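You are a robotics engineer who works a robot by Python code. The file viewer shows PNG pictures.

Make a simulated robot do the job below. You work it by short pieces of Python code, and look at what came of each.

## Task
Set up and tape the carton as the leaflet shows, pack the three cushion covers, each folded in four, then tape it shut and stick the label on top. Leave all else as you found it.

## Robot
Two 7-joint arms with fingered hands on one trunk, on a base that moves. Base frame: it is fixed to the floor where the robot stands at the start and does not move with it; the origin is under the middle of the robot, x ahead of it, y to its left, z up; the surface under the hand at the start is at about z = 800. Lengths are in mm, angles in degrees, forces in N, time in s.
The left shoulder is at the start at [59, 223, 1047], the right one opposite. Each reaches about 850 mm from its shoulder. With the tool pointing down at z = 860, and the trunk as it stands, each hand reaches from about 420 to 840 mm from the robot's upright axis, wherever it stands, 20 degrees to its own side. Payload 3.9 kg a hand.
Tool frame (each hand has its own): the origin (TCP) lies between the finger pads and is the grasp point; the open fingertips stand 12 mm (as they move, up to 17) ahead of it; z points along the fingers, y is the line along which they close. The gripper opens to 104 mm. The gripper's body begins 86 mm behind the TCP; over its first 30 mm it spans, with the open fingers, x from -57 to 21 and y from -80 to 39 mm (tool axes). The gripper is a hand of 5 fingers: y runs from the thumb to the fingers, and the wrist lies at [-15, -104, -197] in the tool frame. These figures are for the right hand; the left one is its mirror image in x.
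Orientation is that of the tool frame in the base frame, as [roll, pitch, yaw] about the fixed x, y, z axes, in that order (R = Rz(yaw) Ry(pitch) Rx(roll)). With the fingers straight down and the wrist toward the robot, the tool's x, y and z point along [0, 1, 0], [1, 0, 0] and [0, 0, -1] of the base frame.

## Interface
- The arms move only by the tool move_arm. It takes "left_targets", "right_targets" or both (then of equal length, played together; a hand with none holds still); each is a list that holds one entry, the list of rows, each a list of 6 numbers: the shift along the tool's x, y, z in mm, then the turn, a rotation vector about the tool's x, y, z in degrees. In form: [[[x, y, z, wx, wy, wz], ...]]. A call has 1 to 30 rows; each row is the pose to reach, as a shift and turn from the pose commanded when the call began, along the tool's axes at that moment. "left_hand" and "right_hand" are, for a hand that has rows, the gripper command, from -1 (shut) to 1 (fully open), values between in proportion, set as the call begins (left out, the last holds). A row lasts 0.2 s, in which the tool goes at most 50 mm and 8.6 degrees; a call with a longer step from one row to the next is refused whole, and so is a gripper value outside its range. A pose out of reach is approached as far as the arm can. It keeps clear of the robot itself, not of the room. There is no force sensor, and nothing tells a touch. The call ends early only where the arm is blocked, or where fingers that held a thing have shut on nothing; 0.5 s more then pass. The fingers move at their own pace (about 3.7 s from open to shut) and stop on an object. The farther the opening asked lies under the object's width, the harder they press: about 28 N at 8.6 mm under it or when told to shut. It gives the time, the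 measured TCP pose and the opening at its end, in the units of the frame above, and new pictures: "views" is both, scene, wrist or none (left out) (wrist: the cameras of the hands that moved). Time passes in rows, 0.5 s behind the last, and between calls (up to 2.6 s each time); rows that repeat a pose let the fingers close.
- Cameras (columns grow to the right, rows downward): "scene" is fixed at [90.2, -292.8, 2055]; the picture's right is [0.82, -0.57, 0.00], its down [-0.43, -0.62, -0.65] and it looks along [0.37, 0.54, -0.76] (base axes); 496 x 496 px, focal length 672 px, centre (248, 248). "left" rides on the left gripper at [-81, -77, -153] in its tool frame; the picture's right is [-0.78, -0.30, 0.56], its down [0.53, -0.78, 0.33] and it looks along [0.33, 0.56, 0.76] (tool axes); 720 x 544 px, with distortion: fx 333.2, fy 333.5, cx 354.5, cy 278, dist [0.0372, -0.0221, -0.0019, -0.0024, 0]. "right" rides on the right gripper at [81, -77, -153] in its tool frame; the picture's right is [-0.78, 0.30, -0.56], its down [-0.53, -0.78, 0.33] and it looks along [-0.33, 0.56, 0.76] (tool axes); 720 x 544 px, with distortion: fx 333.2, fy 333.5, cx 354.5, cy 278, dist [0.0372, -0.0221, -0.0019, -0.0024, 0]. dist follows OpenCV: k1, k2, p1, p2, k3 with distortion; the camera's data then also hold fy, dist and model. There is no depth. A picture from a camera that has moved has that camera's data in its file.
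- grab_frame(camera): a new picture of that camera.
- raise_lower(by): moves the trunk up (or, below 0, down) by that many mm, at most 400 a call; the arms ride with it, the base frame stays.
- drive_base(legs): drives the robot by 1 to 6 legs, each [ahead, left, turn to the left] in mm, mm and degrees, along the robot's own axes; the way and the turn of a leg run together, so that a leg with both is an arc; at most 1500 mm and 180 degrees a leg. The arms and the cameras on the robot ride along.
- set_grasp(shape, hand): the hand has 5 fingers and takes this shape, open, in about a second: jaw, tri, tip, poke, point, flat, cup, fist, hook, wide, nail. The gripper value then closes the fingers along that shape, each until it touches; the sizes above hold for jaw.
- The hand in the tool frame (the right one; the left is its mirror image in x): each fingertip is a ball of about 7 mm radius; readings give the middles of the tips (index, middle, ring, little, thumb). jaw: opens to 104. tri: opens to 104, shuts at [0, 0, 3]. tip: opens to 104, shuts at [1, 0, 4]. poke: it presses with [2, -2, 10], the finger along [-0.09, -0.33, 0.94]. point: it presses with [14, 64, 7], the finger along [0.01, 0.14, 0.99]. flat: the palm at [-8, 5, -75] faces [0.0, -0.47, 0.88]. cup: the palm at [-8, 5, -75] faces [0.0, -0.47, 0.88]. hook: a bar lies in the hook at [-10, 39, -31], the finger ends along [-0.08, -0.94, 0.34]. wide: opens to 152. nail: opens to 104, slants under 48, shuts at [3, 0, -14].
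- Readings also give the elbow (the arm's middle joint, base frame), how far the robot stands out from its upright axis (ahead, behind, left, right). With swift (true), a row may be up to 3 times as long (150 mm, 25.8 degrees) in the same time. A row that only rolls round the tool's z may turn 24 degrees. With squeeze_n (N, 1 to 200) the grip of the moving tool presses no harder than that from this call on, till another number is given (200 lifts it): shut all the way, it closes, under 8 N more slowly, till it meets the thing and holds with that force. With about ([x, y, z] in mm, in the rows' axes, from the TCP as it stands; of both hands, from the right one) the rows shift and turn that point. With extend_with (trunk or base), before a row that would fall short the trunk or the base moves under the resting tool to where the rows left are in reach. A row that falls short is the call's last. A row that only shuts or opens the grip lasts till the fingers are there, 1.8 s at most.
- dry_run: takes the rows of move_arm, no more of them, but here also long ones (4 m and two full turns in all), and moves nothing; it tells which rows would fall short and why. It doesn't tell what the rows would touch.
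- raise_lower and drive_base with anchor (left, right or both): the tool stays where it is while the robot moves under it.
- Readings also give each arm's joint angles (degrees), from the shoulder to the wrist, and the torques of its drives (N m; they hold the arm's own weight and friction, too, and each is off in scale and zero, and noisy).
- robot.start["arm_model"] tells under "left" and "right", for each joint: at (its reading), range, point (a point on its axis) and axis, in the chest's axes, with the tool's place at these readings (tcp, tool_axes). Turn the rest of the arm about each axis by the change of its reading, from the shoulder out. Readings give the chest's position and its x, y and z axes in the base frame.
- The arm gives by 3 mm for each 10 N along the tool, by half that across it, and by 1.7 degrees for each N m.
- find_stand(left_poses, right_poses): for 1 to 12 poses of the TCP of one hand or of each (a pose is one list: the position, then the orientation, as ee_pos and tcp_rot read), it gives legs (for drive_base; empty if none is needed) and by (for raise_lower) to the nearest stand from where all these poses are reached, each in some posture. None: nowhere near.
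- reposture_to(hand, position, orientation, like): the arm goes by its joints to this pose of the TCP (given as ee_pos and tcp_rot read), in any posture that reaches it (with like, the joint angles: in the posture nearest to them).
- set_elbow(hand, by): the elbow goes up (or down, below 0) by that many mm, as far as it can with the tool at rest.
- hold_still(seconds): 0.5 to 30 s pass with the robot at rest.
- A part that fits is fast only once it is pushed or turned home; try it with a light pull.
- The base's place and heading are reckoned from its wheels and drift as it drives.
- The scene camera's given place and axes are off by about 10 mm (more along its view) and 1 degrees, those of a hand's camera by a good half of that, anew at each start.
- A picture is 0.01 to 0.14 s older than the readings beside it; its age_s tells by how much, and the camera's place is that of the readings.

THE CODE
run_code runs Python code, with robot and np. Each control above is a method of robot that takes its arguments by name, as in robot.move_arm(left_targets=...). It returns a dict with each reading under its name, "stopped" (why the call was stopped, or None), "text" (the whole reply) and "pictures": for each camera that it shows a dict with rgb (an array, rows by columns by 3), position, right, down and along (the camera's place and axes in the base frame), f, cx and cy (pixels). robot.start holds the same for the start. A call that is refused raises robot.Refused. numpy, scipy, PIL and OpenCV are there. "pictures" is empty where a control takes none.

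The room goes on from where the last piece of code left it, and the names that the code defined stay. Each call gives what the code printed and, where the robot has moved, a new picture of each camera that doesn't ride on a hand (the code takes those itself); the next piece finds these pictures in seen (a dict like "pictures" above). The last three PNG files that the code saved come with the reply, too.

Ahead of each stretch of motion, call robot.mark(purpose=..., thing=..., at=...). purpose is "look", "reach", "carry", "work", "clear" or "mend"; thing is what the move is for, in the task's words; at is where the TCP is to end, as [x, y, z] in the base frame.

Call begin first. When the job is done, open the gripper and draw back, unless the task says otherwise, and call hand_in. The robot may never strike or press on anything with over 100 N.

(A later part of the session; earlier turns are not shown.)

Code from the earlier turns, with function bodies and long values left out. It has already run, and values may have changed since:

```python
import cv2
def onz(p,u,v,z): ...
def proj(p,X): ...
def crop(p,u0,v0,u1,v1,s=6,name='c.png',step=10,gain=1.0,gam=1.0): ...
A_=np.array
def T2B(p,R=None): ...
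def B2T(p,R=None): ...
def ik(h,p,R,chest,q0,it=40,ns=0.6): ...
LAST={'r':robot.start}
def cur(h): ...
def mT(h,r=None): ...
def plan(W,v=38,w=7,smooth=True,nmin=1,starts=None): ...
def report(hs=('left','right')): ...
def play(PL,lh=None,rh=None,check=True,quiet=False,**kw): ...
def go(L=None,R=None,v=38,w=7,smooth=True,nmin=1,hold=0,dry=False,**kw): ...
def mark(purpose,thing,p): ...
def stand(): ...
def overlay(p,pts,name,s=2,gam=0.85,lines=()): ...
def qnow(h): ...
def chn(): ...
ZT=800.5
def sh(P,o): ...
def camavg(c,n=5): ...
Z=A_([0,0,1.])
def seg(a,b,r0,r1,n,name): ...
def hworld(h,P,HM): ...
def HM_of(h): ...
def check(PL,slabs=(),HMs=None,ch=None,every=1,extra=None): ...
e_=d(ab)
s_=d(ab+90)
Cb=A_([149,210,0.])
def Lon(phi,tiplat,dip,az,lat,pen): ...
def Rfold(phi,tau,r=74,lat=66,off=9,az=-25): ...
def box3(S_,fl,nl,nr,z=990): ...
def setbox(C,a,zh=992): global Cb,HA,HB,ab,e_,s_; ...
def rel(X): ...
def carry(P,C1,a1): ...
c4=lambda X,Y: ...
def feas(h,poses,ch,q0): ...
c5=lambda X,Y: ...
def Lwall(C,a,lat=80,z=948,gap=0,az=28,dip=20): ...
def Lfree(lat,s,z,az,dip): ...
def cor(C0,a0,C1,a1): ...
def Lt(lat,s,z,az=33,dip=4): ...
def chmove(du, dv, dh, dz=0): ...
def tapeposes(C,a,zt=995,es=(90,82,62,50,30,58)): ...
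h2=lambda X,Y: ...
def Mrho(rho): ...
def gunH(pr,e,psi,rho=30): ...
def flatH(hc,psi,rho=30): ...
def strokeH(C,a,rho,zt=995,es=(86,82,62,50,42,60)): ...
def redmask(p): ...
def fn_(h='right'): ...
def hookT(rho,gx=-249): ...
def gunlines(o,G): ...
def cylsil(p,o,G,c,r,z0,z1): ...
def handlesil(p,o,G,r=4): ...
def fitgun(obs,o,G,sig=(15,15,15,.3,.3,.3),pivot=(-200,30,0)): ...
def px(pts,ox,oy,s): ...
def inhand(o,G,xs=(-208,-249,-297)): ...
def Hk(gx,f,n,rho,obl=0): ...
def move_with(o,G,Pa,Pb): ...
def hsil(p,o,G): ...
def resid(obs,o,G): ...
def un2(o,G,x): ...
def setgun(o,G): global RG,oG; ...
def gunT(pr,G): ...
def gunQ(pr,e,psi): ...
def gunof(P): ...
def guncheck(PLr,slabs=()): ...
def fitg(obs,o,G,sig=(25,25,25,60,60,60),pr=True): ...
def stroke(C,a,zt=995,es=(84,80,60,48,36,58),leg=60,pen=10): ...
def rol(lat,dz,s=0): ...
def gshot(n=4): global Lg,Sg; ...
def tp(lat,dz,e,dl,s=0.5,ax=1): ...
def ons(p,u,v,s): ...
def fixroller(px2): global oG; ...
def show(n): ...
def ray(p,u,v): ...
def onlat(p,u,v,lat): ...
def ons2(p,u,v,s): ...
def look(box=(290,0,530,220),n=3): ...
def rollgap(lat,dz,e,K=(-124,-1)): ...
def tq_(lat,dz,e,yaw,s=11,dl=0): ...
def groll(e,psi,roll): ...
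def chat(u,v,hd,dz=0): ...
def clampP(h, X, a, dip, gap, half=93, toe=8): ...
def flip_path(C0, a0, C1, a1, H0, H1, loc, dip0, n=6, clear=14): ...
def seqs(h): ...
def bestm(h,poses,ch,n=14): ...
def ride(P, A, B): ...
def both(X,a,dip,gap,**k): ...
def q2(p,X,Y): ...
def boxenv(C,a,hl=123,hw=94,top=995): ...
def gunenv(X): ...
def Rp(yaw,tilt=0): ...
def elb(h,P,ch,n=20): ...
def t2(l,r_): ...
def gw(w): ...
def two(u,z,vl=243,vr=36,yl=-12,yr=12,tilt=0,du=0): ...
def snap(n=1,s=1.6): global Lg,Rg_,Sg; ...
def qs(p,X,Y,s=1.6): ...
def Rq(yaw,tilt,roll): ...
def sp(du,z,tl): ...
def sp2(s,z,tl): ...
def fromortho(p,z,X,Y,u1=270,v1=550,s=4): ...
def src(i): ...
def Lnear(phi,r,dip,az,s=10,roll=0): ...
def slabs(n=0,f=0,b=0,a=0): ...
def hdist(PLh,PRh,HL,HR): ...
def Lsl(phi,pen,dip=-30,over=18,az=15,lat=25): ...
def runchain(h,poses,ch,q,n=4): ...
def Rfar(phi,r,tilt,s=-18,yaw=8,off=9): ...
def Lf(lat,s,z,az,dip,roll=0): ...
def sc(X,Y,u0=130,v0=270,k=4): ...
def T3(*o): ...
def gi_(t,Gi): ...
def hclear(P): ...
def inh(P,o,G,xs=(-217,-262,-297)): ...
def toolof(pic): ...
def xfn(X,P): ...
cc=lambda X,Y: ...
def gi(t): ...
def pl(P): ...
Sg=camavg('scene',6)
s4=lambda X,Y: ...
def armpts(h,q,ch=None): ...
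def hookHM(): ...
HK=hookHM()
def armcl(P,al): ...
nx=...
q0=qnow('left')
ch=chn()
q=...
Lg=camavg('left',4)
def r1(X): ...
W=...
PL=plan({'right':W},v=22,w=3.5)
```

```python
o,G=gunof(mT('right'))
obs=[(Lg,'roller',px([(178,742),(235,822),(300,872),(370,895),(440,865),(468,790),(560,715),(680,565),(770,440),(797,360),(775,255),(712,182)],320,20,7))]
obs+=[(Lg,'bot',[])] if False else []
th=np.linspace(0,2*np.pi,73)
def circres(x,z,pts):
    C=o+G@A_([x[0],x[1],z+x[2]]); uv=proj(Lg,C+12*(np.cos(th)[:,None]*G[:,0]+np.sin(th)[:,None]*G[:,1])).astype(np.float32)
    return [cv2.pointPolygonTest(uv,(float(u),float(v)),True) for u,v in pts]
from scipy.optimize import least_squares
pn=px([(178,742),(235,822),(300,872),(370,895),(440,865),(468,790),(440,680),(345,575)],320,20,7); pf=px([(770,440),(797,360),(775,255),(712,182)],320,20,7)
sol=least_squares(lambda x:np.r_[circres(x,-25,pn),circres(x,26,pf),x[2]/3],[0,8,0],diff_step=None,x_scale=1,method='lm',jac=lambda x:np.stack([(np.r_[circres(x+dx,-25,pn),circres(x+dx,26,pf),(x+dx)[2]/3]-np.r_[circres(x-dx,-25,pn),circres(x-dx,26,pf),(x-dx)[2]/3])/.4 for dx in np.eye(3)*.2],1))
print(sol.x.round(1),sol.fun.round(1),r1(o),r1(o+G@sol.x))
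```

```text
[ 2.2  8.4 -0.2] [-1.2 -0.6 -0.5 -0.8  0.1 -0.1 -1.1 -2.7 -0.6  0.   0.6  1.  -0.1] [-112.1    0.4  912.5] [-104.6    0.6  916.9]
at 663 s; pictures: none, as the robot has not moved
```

```python
W=[tp(-112,10,38,15,1,-1),tp(-120.5,7.5,29,15,1,-1),tp(-126,6,22,14,1,-0.5),tp(-130.5,3.3,15,12,1,0),tp(-133.5,-1,9,9,1,0.3),tp(-134.3,-6,5,7,1,0.3),tp(-134.3,-14,3,7,1,0.3)]
PL=plan({'right':W},v=22,w=3.5); Lp=sh(cur('left'),-3*Z); PL['left']=[Lp]*len(PL['right'])
print([armcl(P,armpts('left',qnow('left'))) for P in PL['right']])
mark('work','tape, over the near edge',W[-1][0])
play(PL); fn_()
o,G=gshot(5)
overlay(Lg,{},'o2.png',1.6,lines=gunlines(o,G)); crop(Lg,380,20,560,220,5.5,'c.png',10,gam=0.7); crop(Sg,130,290,330,490,5,'o3.png',gam=0.8)
```

```text
[126, 114, 102, 89, 77, 59, 44, 32, 25, 24, 27, 36, 50, 59]
R p [-249.3  390.5  882.8] dp [-3.4  1.1 -2.5] dr [ 0.   1.  -0.3] w 8.6 q [  60.    0. -117.  107.  139.   65.  -75.] tq [11.6 -1.9  7.7  3.1 -1.2  1.1 -0.6]
L p [ 83.2 415.2 845.4] dp [0.  0.9 4.7] dr [-1.2 -0.9 -0. ] w 0.0 q [ 59.  26. -58.  47. 123. -62. -86.] tq [13.   3.6  2.   1.2 -0.8 -0.2 -0.1]
x,f,n [[7.0, 5.0, 27.0], [-10.0, 2.0, 27.0], [-26.0, 4.0, 28.0], [-44.0, 15.0, 32.0], [51.0, 53.0, 9.0]] w 8.6
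model roller [-138.    0.  880.]
at 667 s; pictures: scene, o2.png, c.png, o3.png
```

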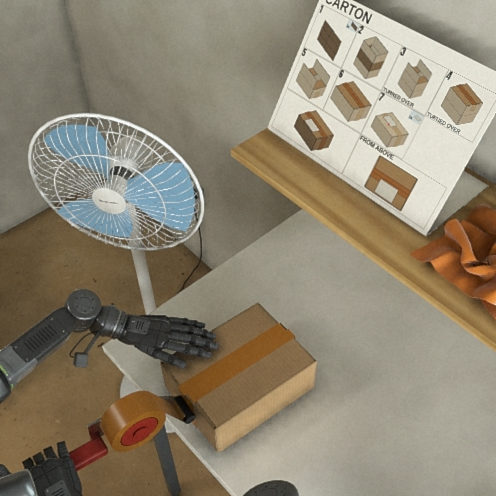

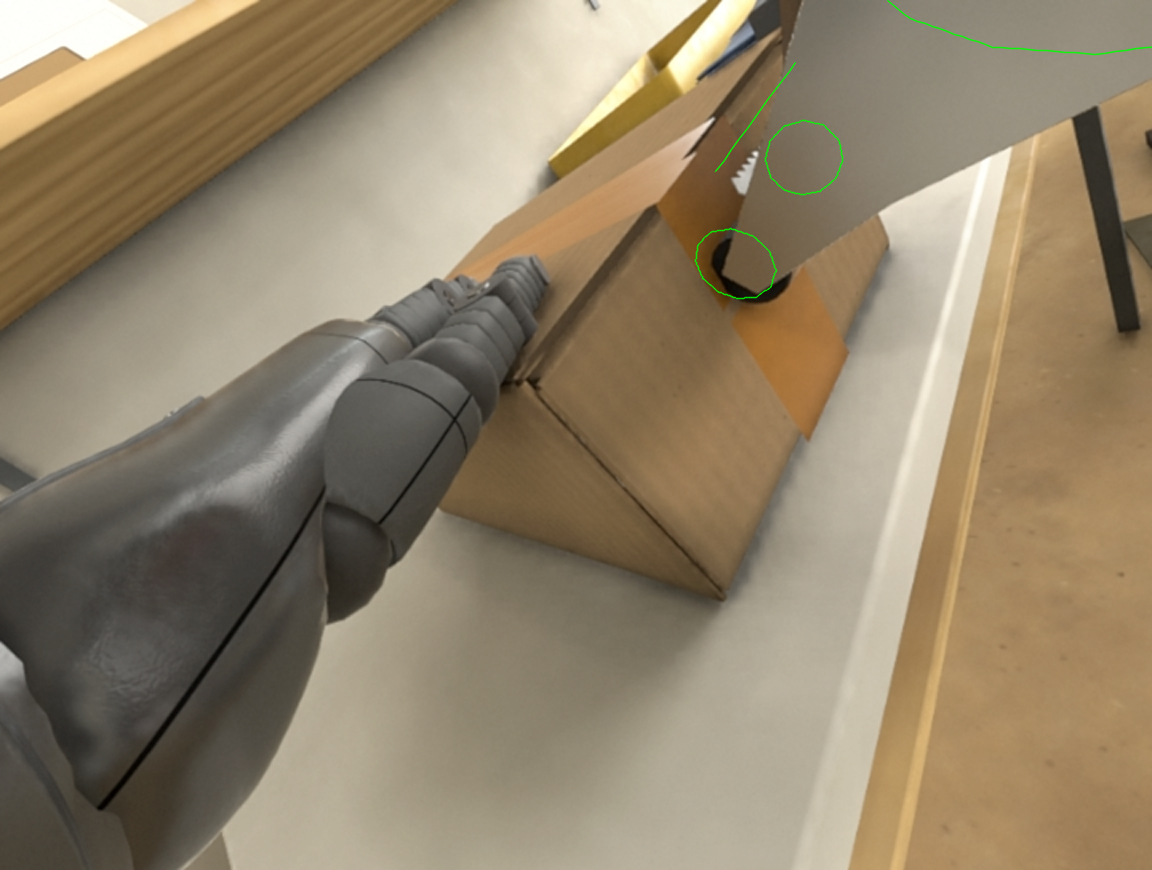

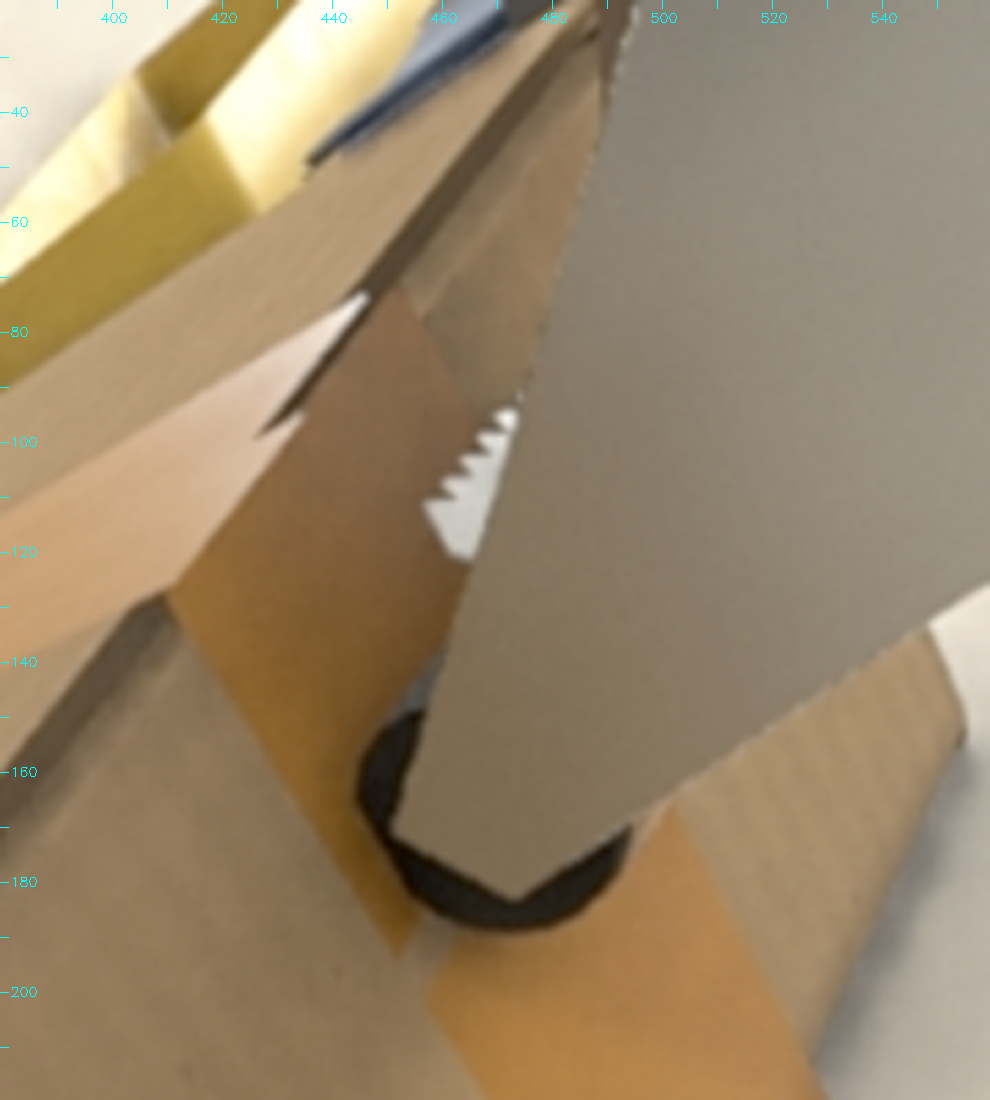

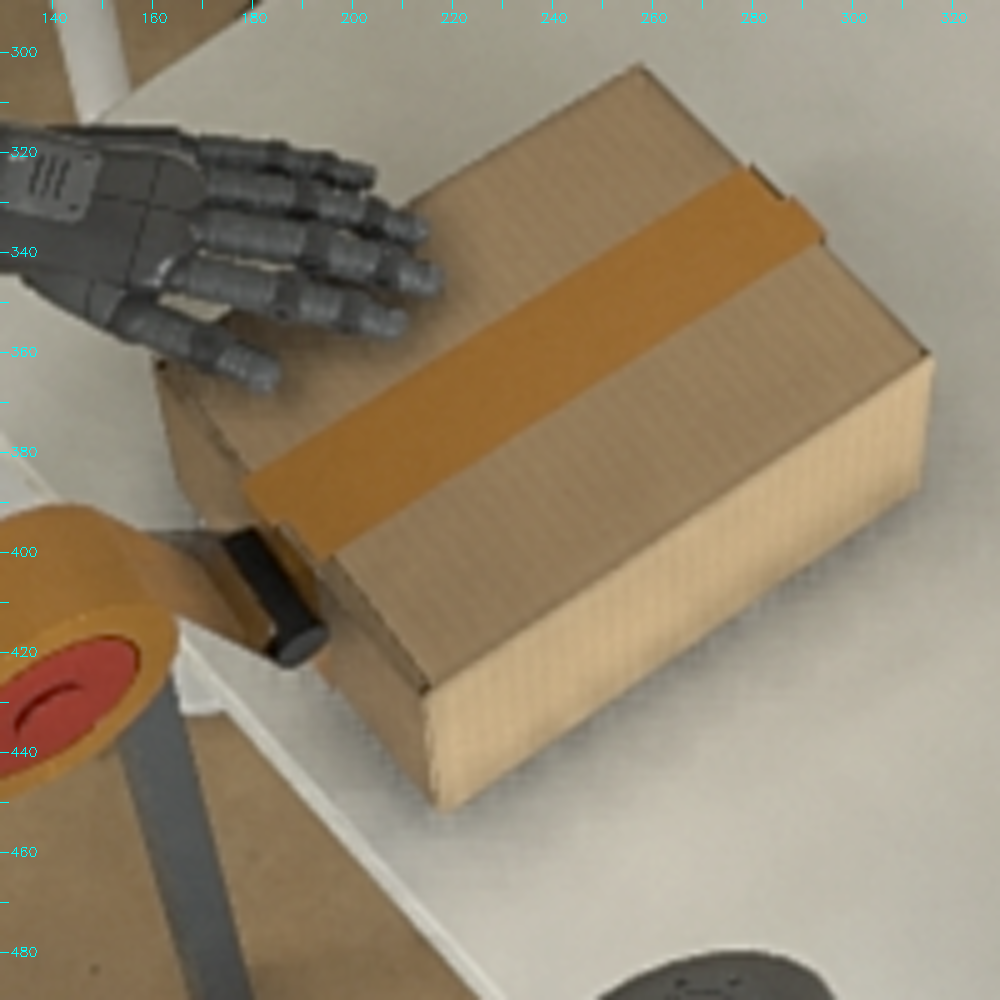

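```python
Lg=camavg('left',4); o,G=gunof(mT('right'))
print('leg end',ons2(Lg,452,193,24.5),'leg top',ons2(Lg,409.5,128,24.5),'bottom leg top',ons2(Lg,457,200,24.5))
pn=px([(358,790),(385,730),(395,860),(440,912),(510,932),(580,910),(630,845)],380,20,5.5)
f_=lambda x:np.r_[circres(x,-25,pn),x[2]/1.0]
sol=least_squares(f_,[0,-2,0],method='lm',jac=lambda x:np.stack([(f_(x+dx)-f_(x-dx))/.4 for dx in np.eye(3)*.2],1))
print(sol.x.round(1),sol.fun.round(1),r1(o),r1(o+G@sol.x)); oa=o+G@sol.x
for s in (20,23,25): X=ons2(Lg,456.7,111.5,s); Xw=Cb+X[0]*e_+X[1]*s_+X[2]*Z; print('tooth',X,((Xw-oa)@G).round(1))
def gap(lat,dz,e,T=(-9,26)):
    c,s=np.cos(np.radians(e)),np.sin(np.radians(e))
    C=A_([lat-105*c+57*s,dz+105*s+57*c]); T_=A_([lat+T[0]*c+T[1]*s,dz-T[0]*s+T[1]*c]); K=A_([-119,-1])
    return T_.round(1),round(np.linalg.norm(C-K)-53.5 if C[0]<K[0] else C[1]-K[1]-53.5,1)
Wc=[(-141,-32,8),(-141,-46,28),(-141,-58,48),(-142,-63,62),(-140,-63,70),(-140,-62,74)]
for w in Wc: print(w,gap(*w))
W=[tq_(a,b,c,0,1) for a,b,c in Wc]
PL=plan({'right':W},v=26,w=5); check(PL); guncheck(PL['right']); go(R=W,v=26,w=5,dry=True);
```

```text
leg end [-125.4   24.5  865.3] leg top [-125.2   24.5  904.5] bottom leg top [-125.7   24.5  860.5]
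[-3.2 -3.5  1.1] [ 0.4  1.5  1.7 -0.7 -0.6  1.3  1.6  1.1] [-138.1    0.5  879.5] [-141.5   -0.6  876.2]
tooth [-146.5   20.   900.3] [ -6.7  23.7 -20.6]
tooth [-148.6   23.   901.3] [ -8.9  24.5 -23.6]
tooth [-150.1   25.   902.1] [-10.5  25.2 -25.6]
(-141, -32, 8) (array([-146.3,   -5. ]), np.float64(71.2))
(-141, -46, 28) (array([-136.7,  -18.8]), np.float64(50.0))
(-141, -58, 48) (array([-127.7,  -33.9]), np.float64(23.9))
(-142, -63, 62) (array([-123.3,  -42.8]), np.float64(8.0))
(-140, -63, 70) (array([-118.6,  -45.7]), np.float64(2.8))
(-140, -62, 74) (array([-117.5,  -46.2]), np.float64(2.1))
right n 16 ikerr 0 marg 0 q [  92.   28. -104.  114.  159.   29.    2.] {'disp': (87, 'elbow', 4)}
gun {'table': (33, 12), 'left': (17, 15)}
16 rows: every row is in reach
right fingertips at the last pose, as now bent (base frame): [[241.0, 325.0, 1125.0], [245.0, 321.0, 1109.0], [250.0, 323.0, 1093.0], [255.0, 334.0, 1076.0], [258.0, 366.0, 1175.0]]
at 667 s; pictures: scene
```

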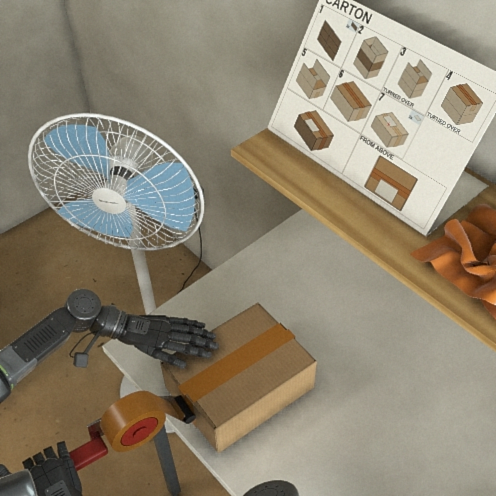

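```python
W=[tq_(-129.5,-22,3,0,1),tq_(-129.5,-32,3,0,1)]
W2=[tq_(-129,-15,4,0,1),tq_(-128.5,0,5,0,1)]
PL=plan({'right':W},v=6); PL['right']+=plan({'right':W2},v=9,starts={'right':W[-1]})['right']
mark('work','tape leg on the near wall',W[-1][0])
play(PL); report(['left'])
o,G=gshot(5)
overlay(Lg,{},'o2.png',1.6,lines=gunlines(o,G)); crop(Lg,380,20,560,240,5,'c.png',10,gam=0.7); crop(Sg,130,290,330,490,5,'o3.png',gam=0.8)
```

```text
R p [-243.7  389.8  913.4] dp [-3.8  1.  -2.6] dr [-0.1  1.8 -0. ] w 8.1 q [  57.    4. -109.  111.  142.   61.  -82.] tq [10.9 -1.7  9.   3.1 -1.3  1.1 -0.7]
L p [ 84.  415.7 845.6] dp [0.9 1.4 4.9] dr [-1.3 -0.8  0.3] w 96.0 q [ 59.  26. -58.  48. 123. -62. -86.] tq [11.9  3.1  1.5  1.7 -0.9 -0.7 -0.2]
model roller [-133.    1.  897.]
at 669 s; pictures: scene, o2.png, c.png, o3.png
```

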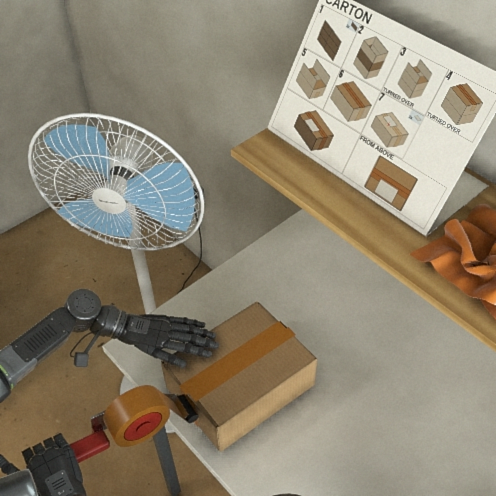

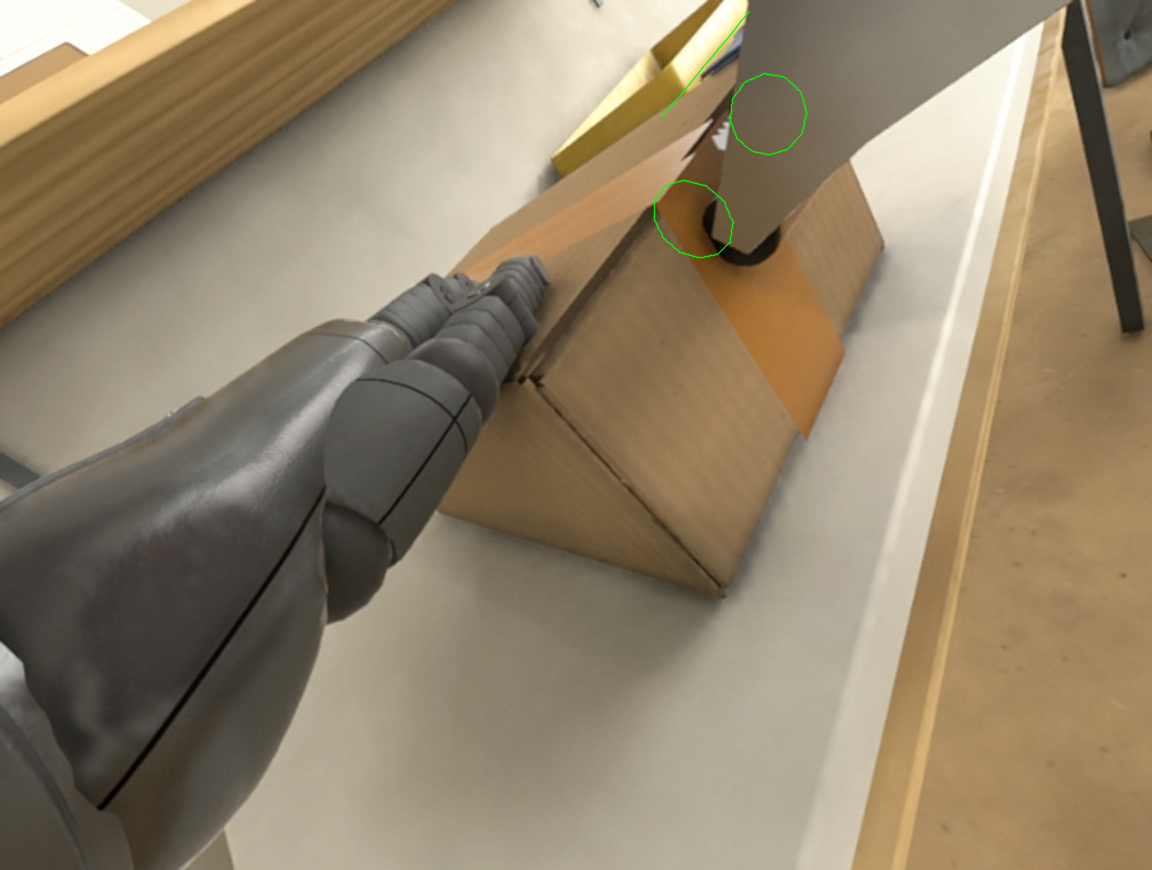

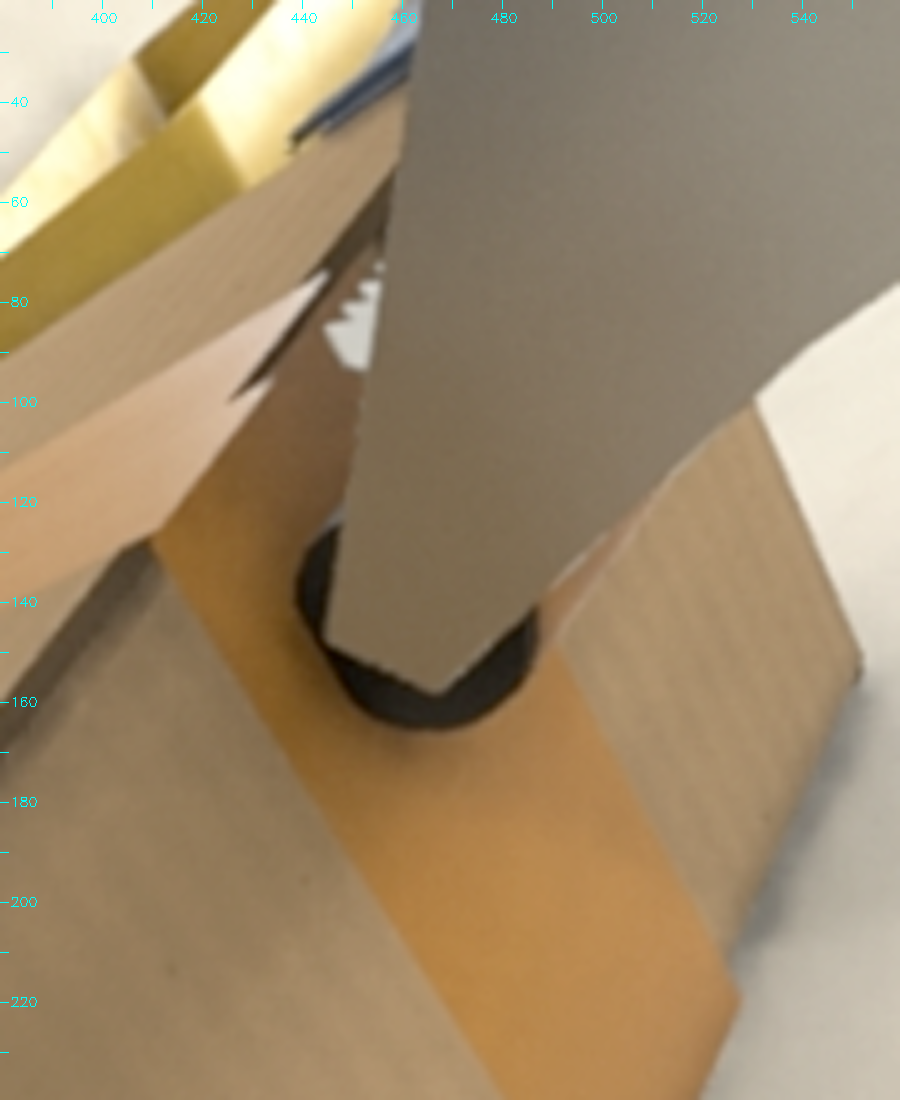

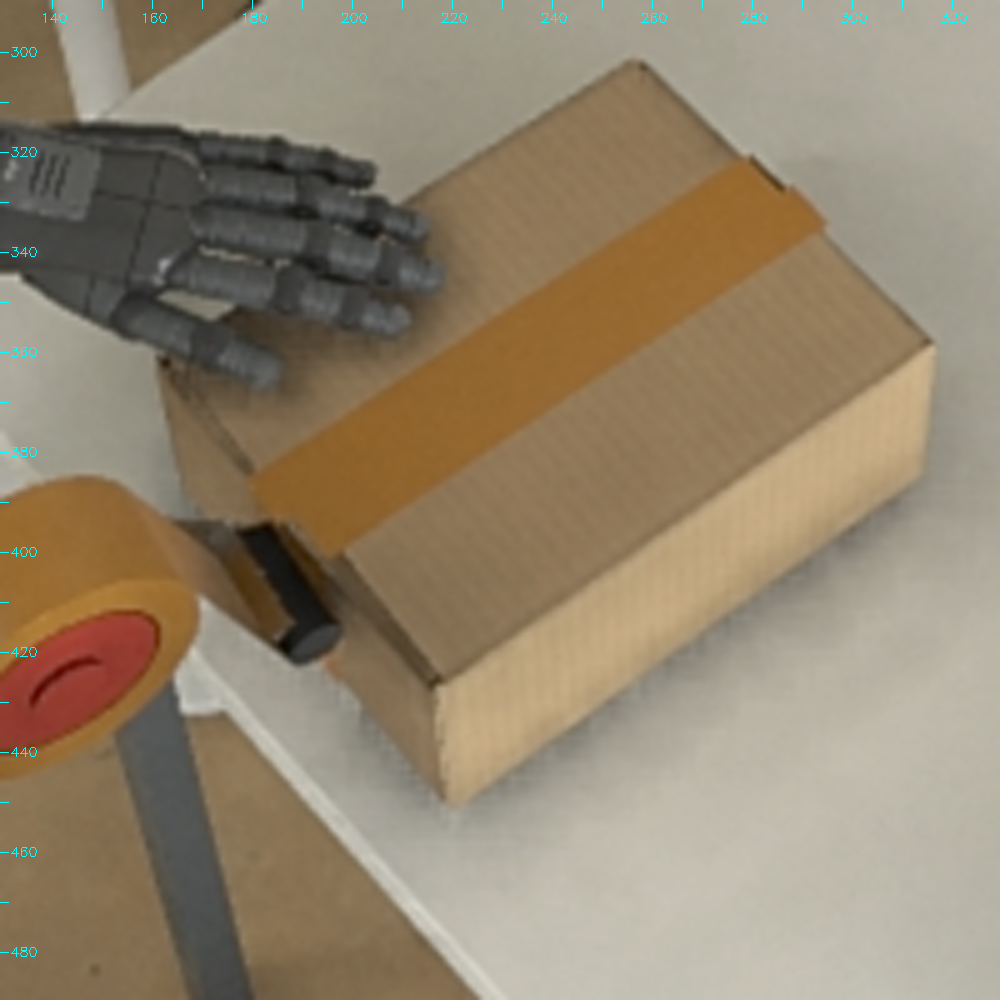

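```python
print('leg top',ons2(Lg,409.8,127.5,24.5),'bottom',r1(onz(*qs(Lg,725,598),ZT)),r1(onz(*qs(Lg,884,245),ZT)),'leg bottom',r1(onz(*qs(Lg,807,439),ZT)),r1(onz(*qs(Lg,844,352),ZT)))
for s in (14,17,20,23): print(s,ons2(Lg,462.5,143,s),'tooth',ons2(Lg,444,85,s-1.5))
print('scene roller right end',[r1(onz(Sg,192.3,417.5,z)) for z in (884,888,892)],'tape corners',r1(onz(Sg,195.5,401,906)),r1(onz(Sg,179.5,385.5,906)))
o,G=gunof(mT('right')); print(r1(o))
```

```text
leg top [-123.7   24.5  904.9] bottom [-121.6   93.1  800.5] [-113.2  -93.7  800.5] leg bottom [-122.9   24.   800.5] [-120.1  -22.5  800.5]
14 [-135.2   14.   883.9] tooth [-140.1   12.5  910.3]
17 [-137.6   17.   885.3] tooth [-142.3   15.5  911.1]
20 [-139.9   20.   886.7] tooth [-144.5   18.5  911.9]
23 [-142.2   23.   888.2] tooth [-146.7   21.5  912.7]
scene roller right end [array([-137.7,  -37.3,  884. ]), array([-138.6,  -39.3,  888. ]), array([-139.5,  -41.2,  892. ])] tape corners [-118.9  -23.1  906. ] [-125.2   23.1  906. ]
[-132.8    1.3  897.2]
at 669 s; pictures: none, as the robot has not moved
```

```python
W1=[tq_(-128,10,6,0,4)]
W=[tq_(-135,3,14,0,9),tq_(-138,-22,38,0,10),tq_(-141,-40,56,0,10)]
PL=plan({'right':W1},v=6); PL['right']+=plan({'right':W},v=26,w=5,starts={'right':W1[-1]})['right']
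check(PL); guncheck(PL['right'])
mark('work','cut the tape',W[-1][0])
play(PL); report(['left'])
o,G=gshot(5)
overlay(Lg,{},'o2.png',1.6,lines=gunlines(o,G)); crop(Lg,380,20,560,240,5,'c.png',10,gam=0.7); crop(Sg,130,290,330,490,5,'o3.png',gam=0.8)
```

```text
right n 15 ikerr 0 marg 0 q [  96.   16. -109.  120.  163.   47.  -15.] {'disp': (85, 'elbow', 5)}
gun {'table': (56, 14), 'left': (19, 3)}
R p [-144.4  390.7 1087.8] dp [-1.4  1.8 -0.7] dr [-0.2 -0.6  0.2] w 7.8 q [  95.   17. -108.  120.  164.   47.  -18.] tq [13.4  0.3 10.2 -0.2 -1.   1.  -0.4]
L p [ 83.6 416.3 845.2] dp [0.5 2.  4.5] dr [-0.9 -0.9  0.3] w 0.0 q [ 58.  26. -58.  48. 122. -61. -86.] tq [13.1  2.1  2.2  2.1 -0.5 -0.1 -0.1]
model roller [-140.   12.  869.]
at 673 s; pictures: scene, o2.png, c.png, o3.png
```

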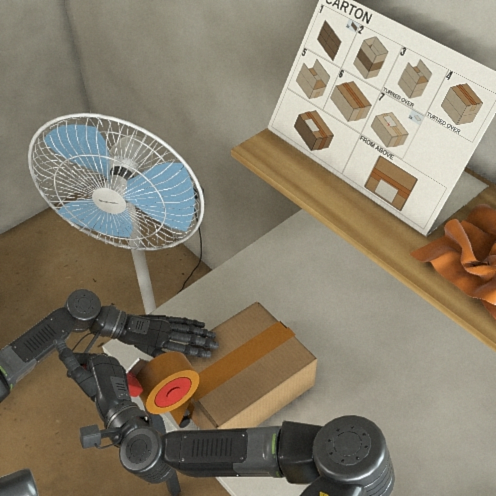

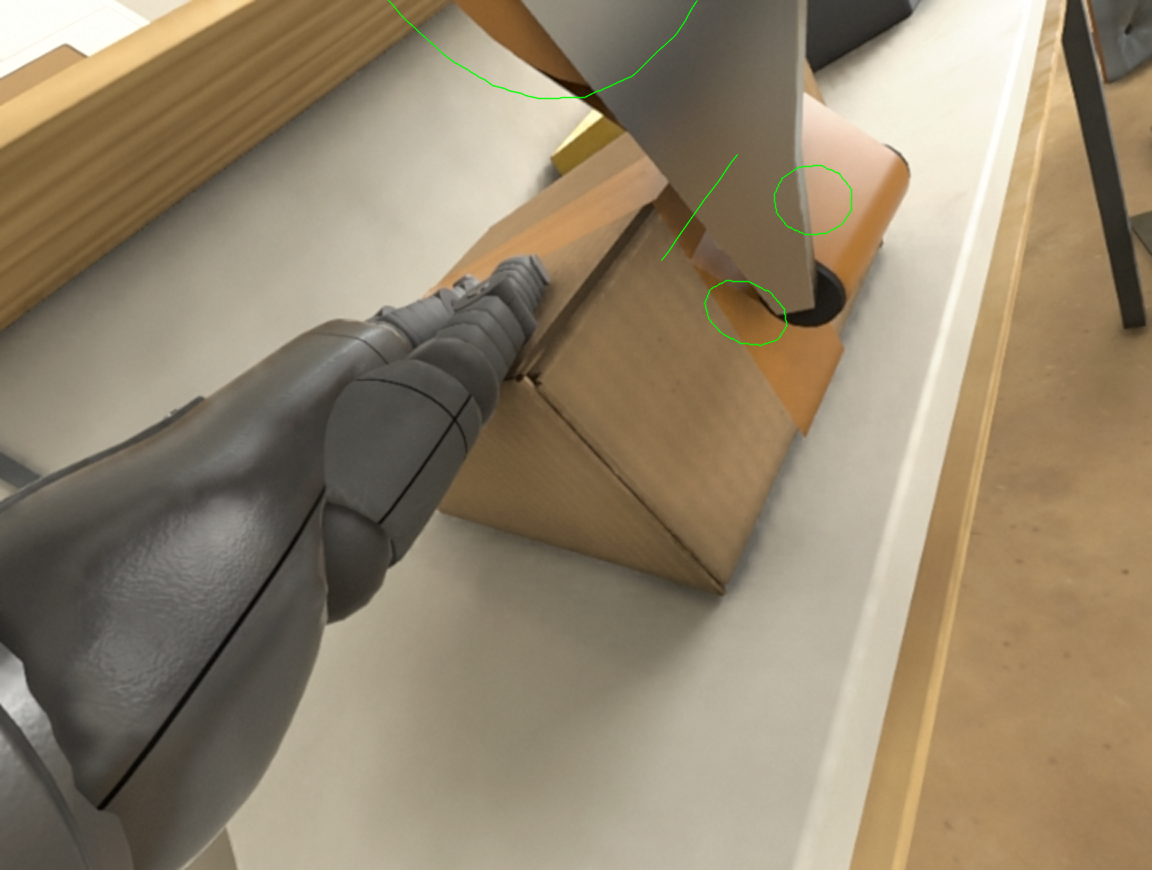

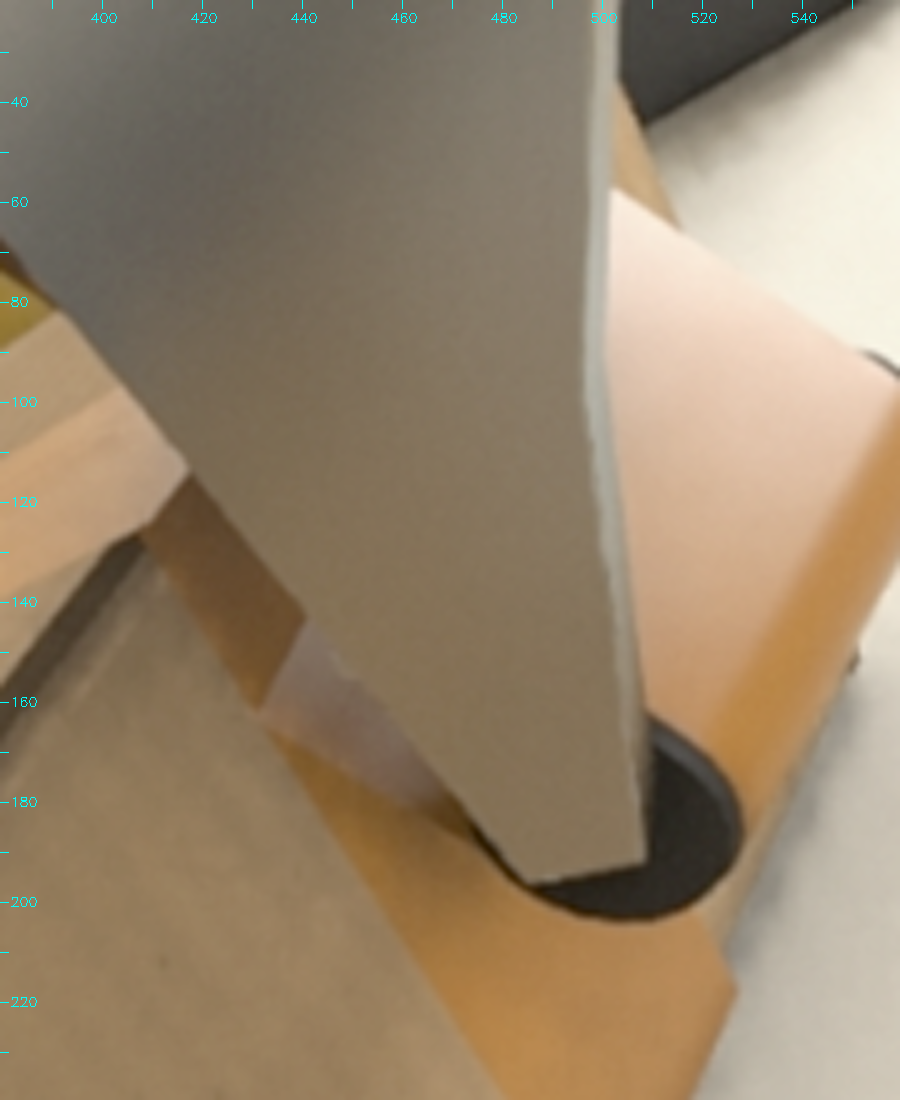

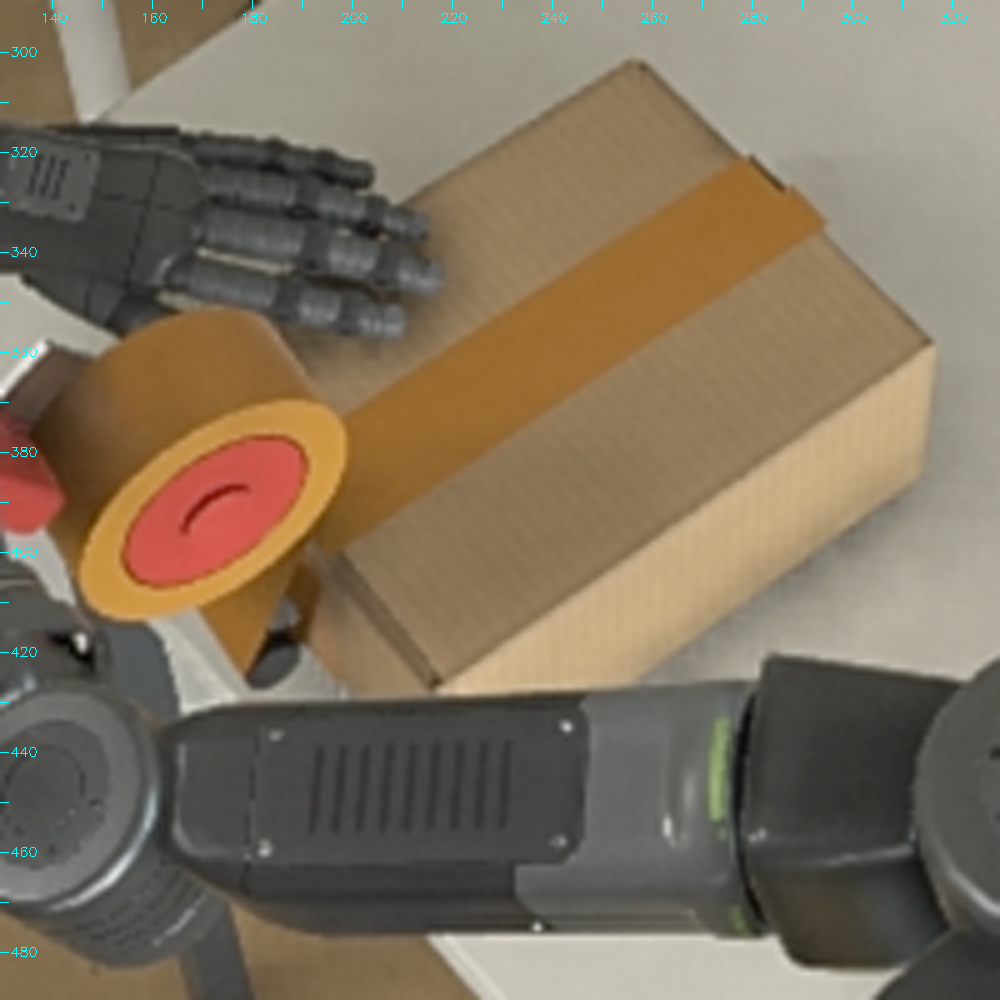

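```python
o,G=gunof(mT('right'))
obs=[(Lg,'roller',px([(530,885),(580,912),(640,922),(700,898),(742,840),(810,690),(880,540),(875,355)],380,20,5)),
 (Sg,'roller',px([(247,672),(262,689),(290,672),(302,648)],130,290,5)),
 (Sg,'top',px([(80,575),(130,618),(220,585),(310,510),(348,440),(315,402),(240,412),(140,480)],130,290,5)),
 (Sg,'roll',px([(230,307),(130,335),(300,375)],130,290,5)),(Sg,'hub',px([(123,555),(160,588),(260,537),(307,465),(280,435),(180,470)],130,290,5))]
o9,G9=fitg(obs,o,G,sig=(6,6,6,14,14,14)); inhand(o9,G9,(-217,-262,-297)); print(r1(o),r1(o9),((o9-o)@G).round(1),'teeth',r1(o9+G9@A_([-9,25,0])))
print('anchor',ons2(Lg,431,162,24.5))
overlay(Lg,{},'o2.png',1.6,lines=gunlines(o9,G9))
```

```text
res [ 1.4 -0.2 -1.5 -0.8 -0.4  0.8  1.6 -0.4 -0.1 -1.1 -0.3  0.8 -0.8  0.5  1.4  0.6 -1.3  0.3  0.9  0.9  0.1  0.3  0.5 -0.4 -0.3  0.1 -0.7  0.5 -0.1]
roller [ 11.4 312.8 863.8] e 56.4 psi -5.7 lean 1.7
handle x,f,n [[-64.3, -5.3, 13.4], [-19.4, -5.2, 10.7], [15.5, -5.2, 8.7]]
rho -39.8
[-140.2   11.6  869.1] [-148.5   -1.3  863.8] [-0.4 -9.9 12.9] teeth [-132.6   -0.8  885.2]
anchor [-123.3   24.5  884.1]
at 673 s; pictures: o2.png
```

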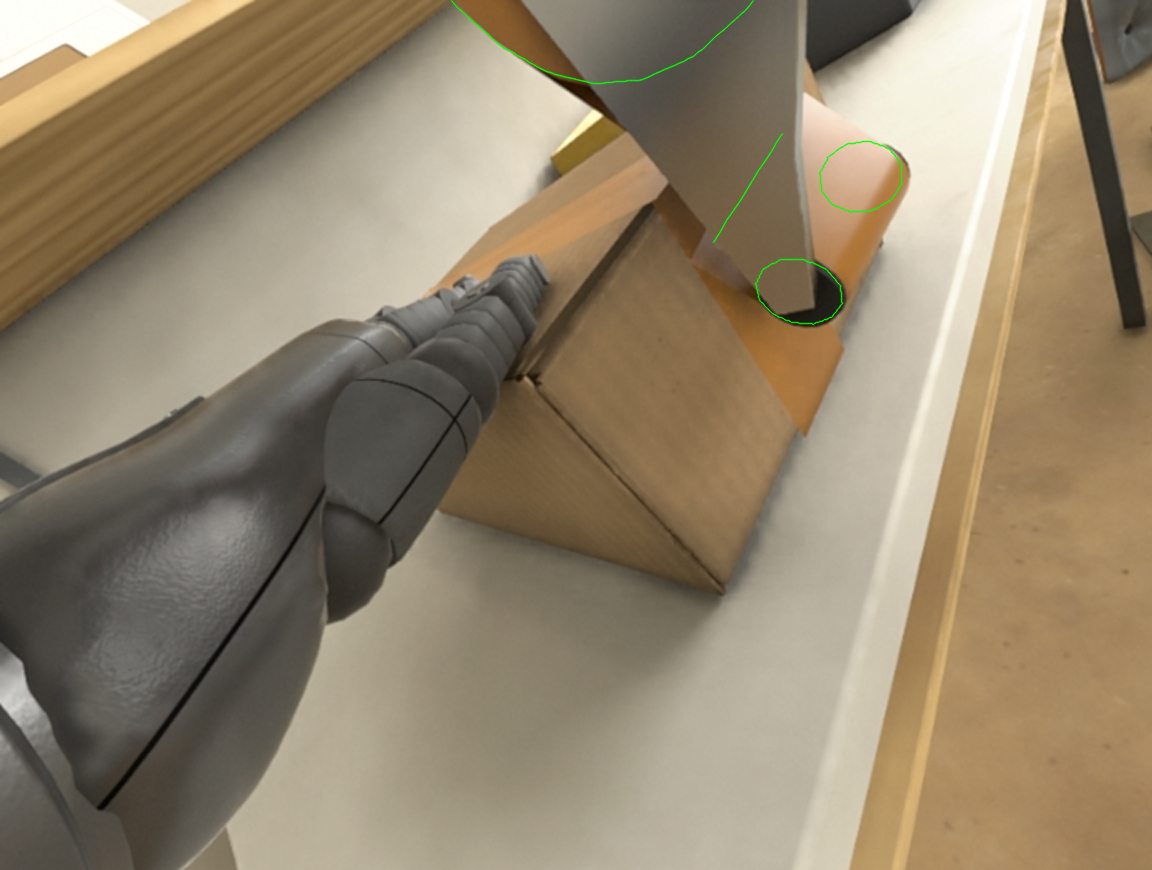

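```python
setgun(o9,G9)
W=[tq_(-146,-52,63,0,0),tq_(-142,-55,68,0,0),tq_(-138,-55,71,0,0)]
PL=plan({'right':W},v=18,w=3.5); check(PL); guncheck(PL['right'])
mark('work','cut the tape',W[-1][0])
play(PL); report(['left'])
o,G=gshot(5)
overlay(Lg,{},'o2.png',1.6,lines=gunlines(o,G)); crop(Lg,380,60,560,260,5,'c.png',10,gam=0.7)
```

```text
right n 6 ikerr 0 marg 1 q [  97.   25. -109.  114.  153.   33.    7.] {}
gun {'table': (41, 4), 'left': (20, 5)}
R p [ -80.6  380.  1118.4] dp [-7.3  2.1  6.1] dr [-0.3  0.1  0.1] w 7.9 q [  95.   26. -105.  115.  159.   32.   -0.] tq [10.8  2.9  1.6 -4.1  0.1  1.7 -0.9]
L p [ 82.6 415.4 845.6] dp [-0.6  1.1  4.9] dr [-0.8 -0.9  0.5] w 96.0 q [ 59.  26. -58.  48. 122. -61. -85.] tq [13.2  2.9  2.   2.3 -0.6 -0.5 -0.1]
model roller [-146.    0.  859.]
at 675 s; pictures: scene, o2.png, c.png
```

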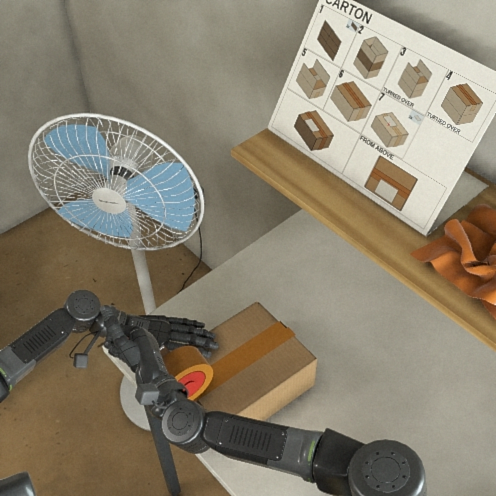

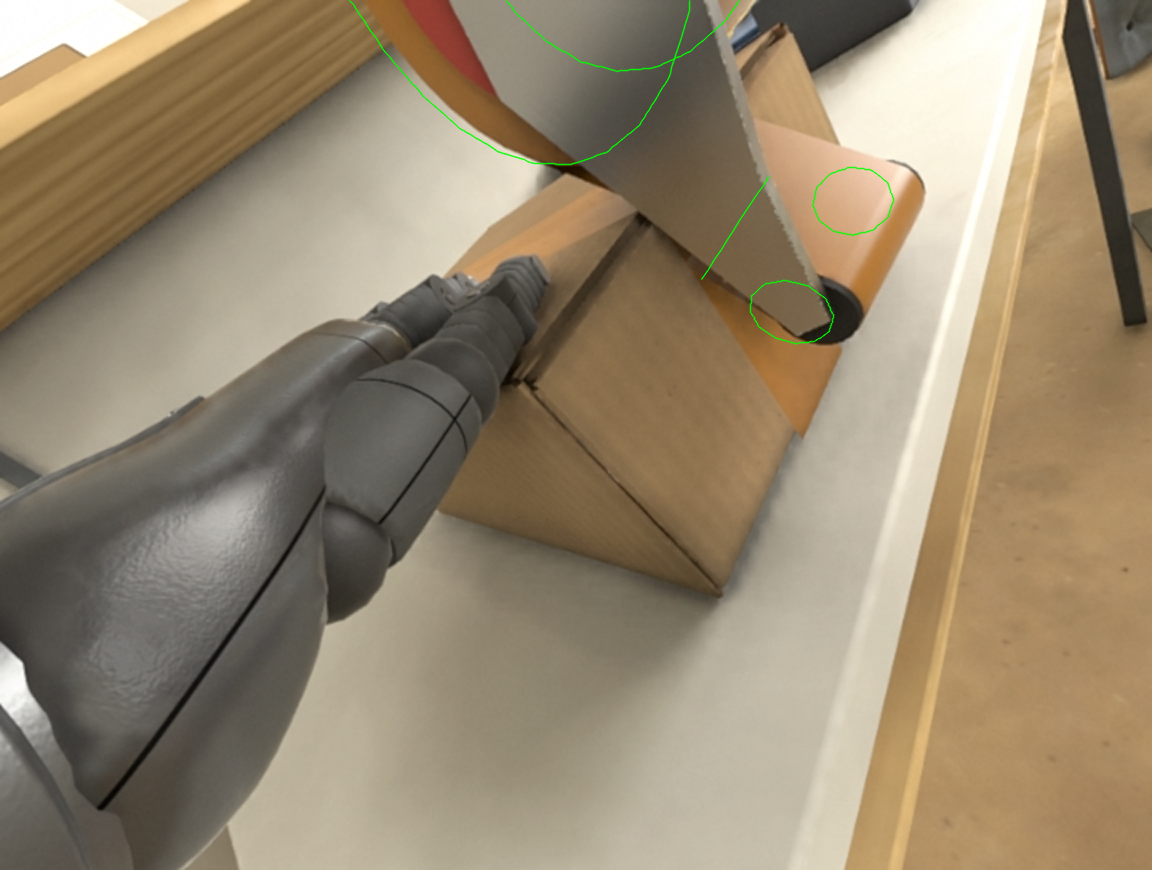

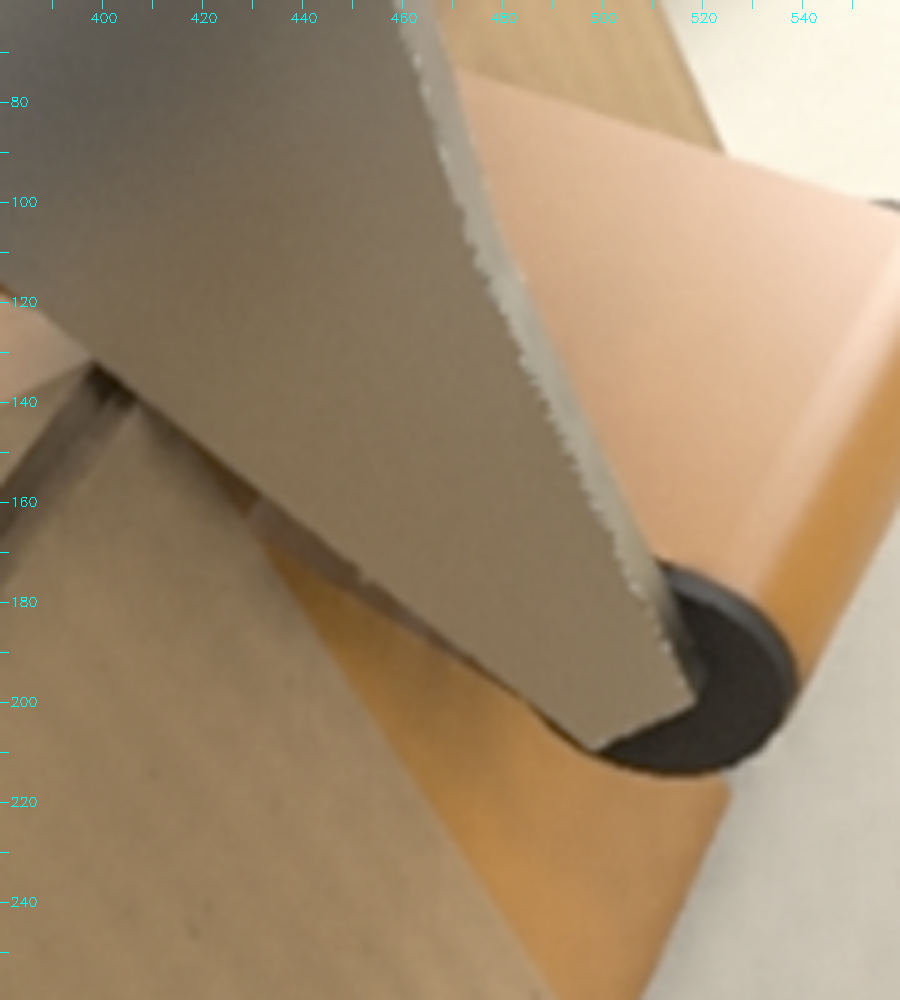

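```python
o,G=gunof(mT('right'))
obs=[(Lg,'roller',px([(535,708),(600,753),(680,776),(760,750),(798,690),(850,600)],380,60,5)+[qs(Lg,924,190)[1:],qs(Lg,905,166)[1:]]),
 (Lg,'roll',[qs(Lg,*p)[1:] for p in ((368,8),(405,68),(460,120),(520,152),(570,167))]),
 (Sg,'top',[(213.3,372),(207,364),(204,389),(190,369)])]
o10,G10=fitg(obs,o,G,sig=(6,6,6,10,10,10)); print(r1(o),r1(o10),'teeth',r1(o10+G10@A_([-9,25,0])))
sL=r1(o10-28*G10[:,2])[1]; print(sL)
def onplate(p,u,v,o,G,z=-28):
    a,dv=ray(p,u,v); t=((o+z*G[:,2]-a)@G[:,2])/(dv@G[:,2]); X=a+t*dv; return ((X-o)@G)[:2].round(1),r1(X)
for uv in ((498,210),(452,176),(398,132),qs(Lg,500,97)[1:],qs(Lg,450,0)[1:],(518,200)): print(uv,*onplate(Lg,*uv,o10,G10))
print('anchor',ons2(Lg,429.5,163,24.5),'edge',ons2(Lg,408,141,30))
overlay(Lg,{},'o2.png',1.6,lines=gunlines(o10,G10)); crop(Sg,150,330,260,440,8,'o3.png',gam=0.8)
```

```text
res [ 0.3  0.7 -0.7 -0.   1.  -0.3 -0.9  0.8  0.2 -2.2 -0.   2.4 -1.  -0.1  0.4  0.   1. ]
roller [  6.9 314.8 858.2] e 74.0 psi -5.2 lean -0.2
[-145.7    0.2  859.3] [-153.2    0.3  858.2] teeth [-131.7    0.2  873.7]
28.3
(498, 210) [7.2 4.9] [-146.5   28.3  852.7]
(452, 176) [-12.7  23. ] [-134.6   28.2  876.9]
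(398, 132) [-37.6  43.2] [-122.1   28.1  906.3]
(312.3125, 60.4375) [-75.2  73. ] [-103.8   27.9  950.7]
(281.0625, -0.1875) [-98.   73.3] [-109.8   27.8  972.6]
(518, 200) [ 0.6 -4.8] [-157.7   28.3  856.4]
anchor [-124.1   24.5  884.9] edge [-126.    30.   901.3]
at 675 s; pictures: o2.png, o3.png
```

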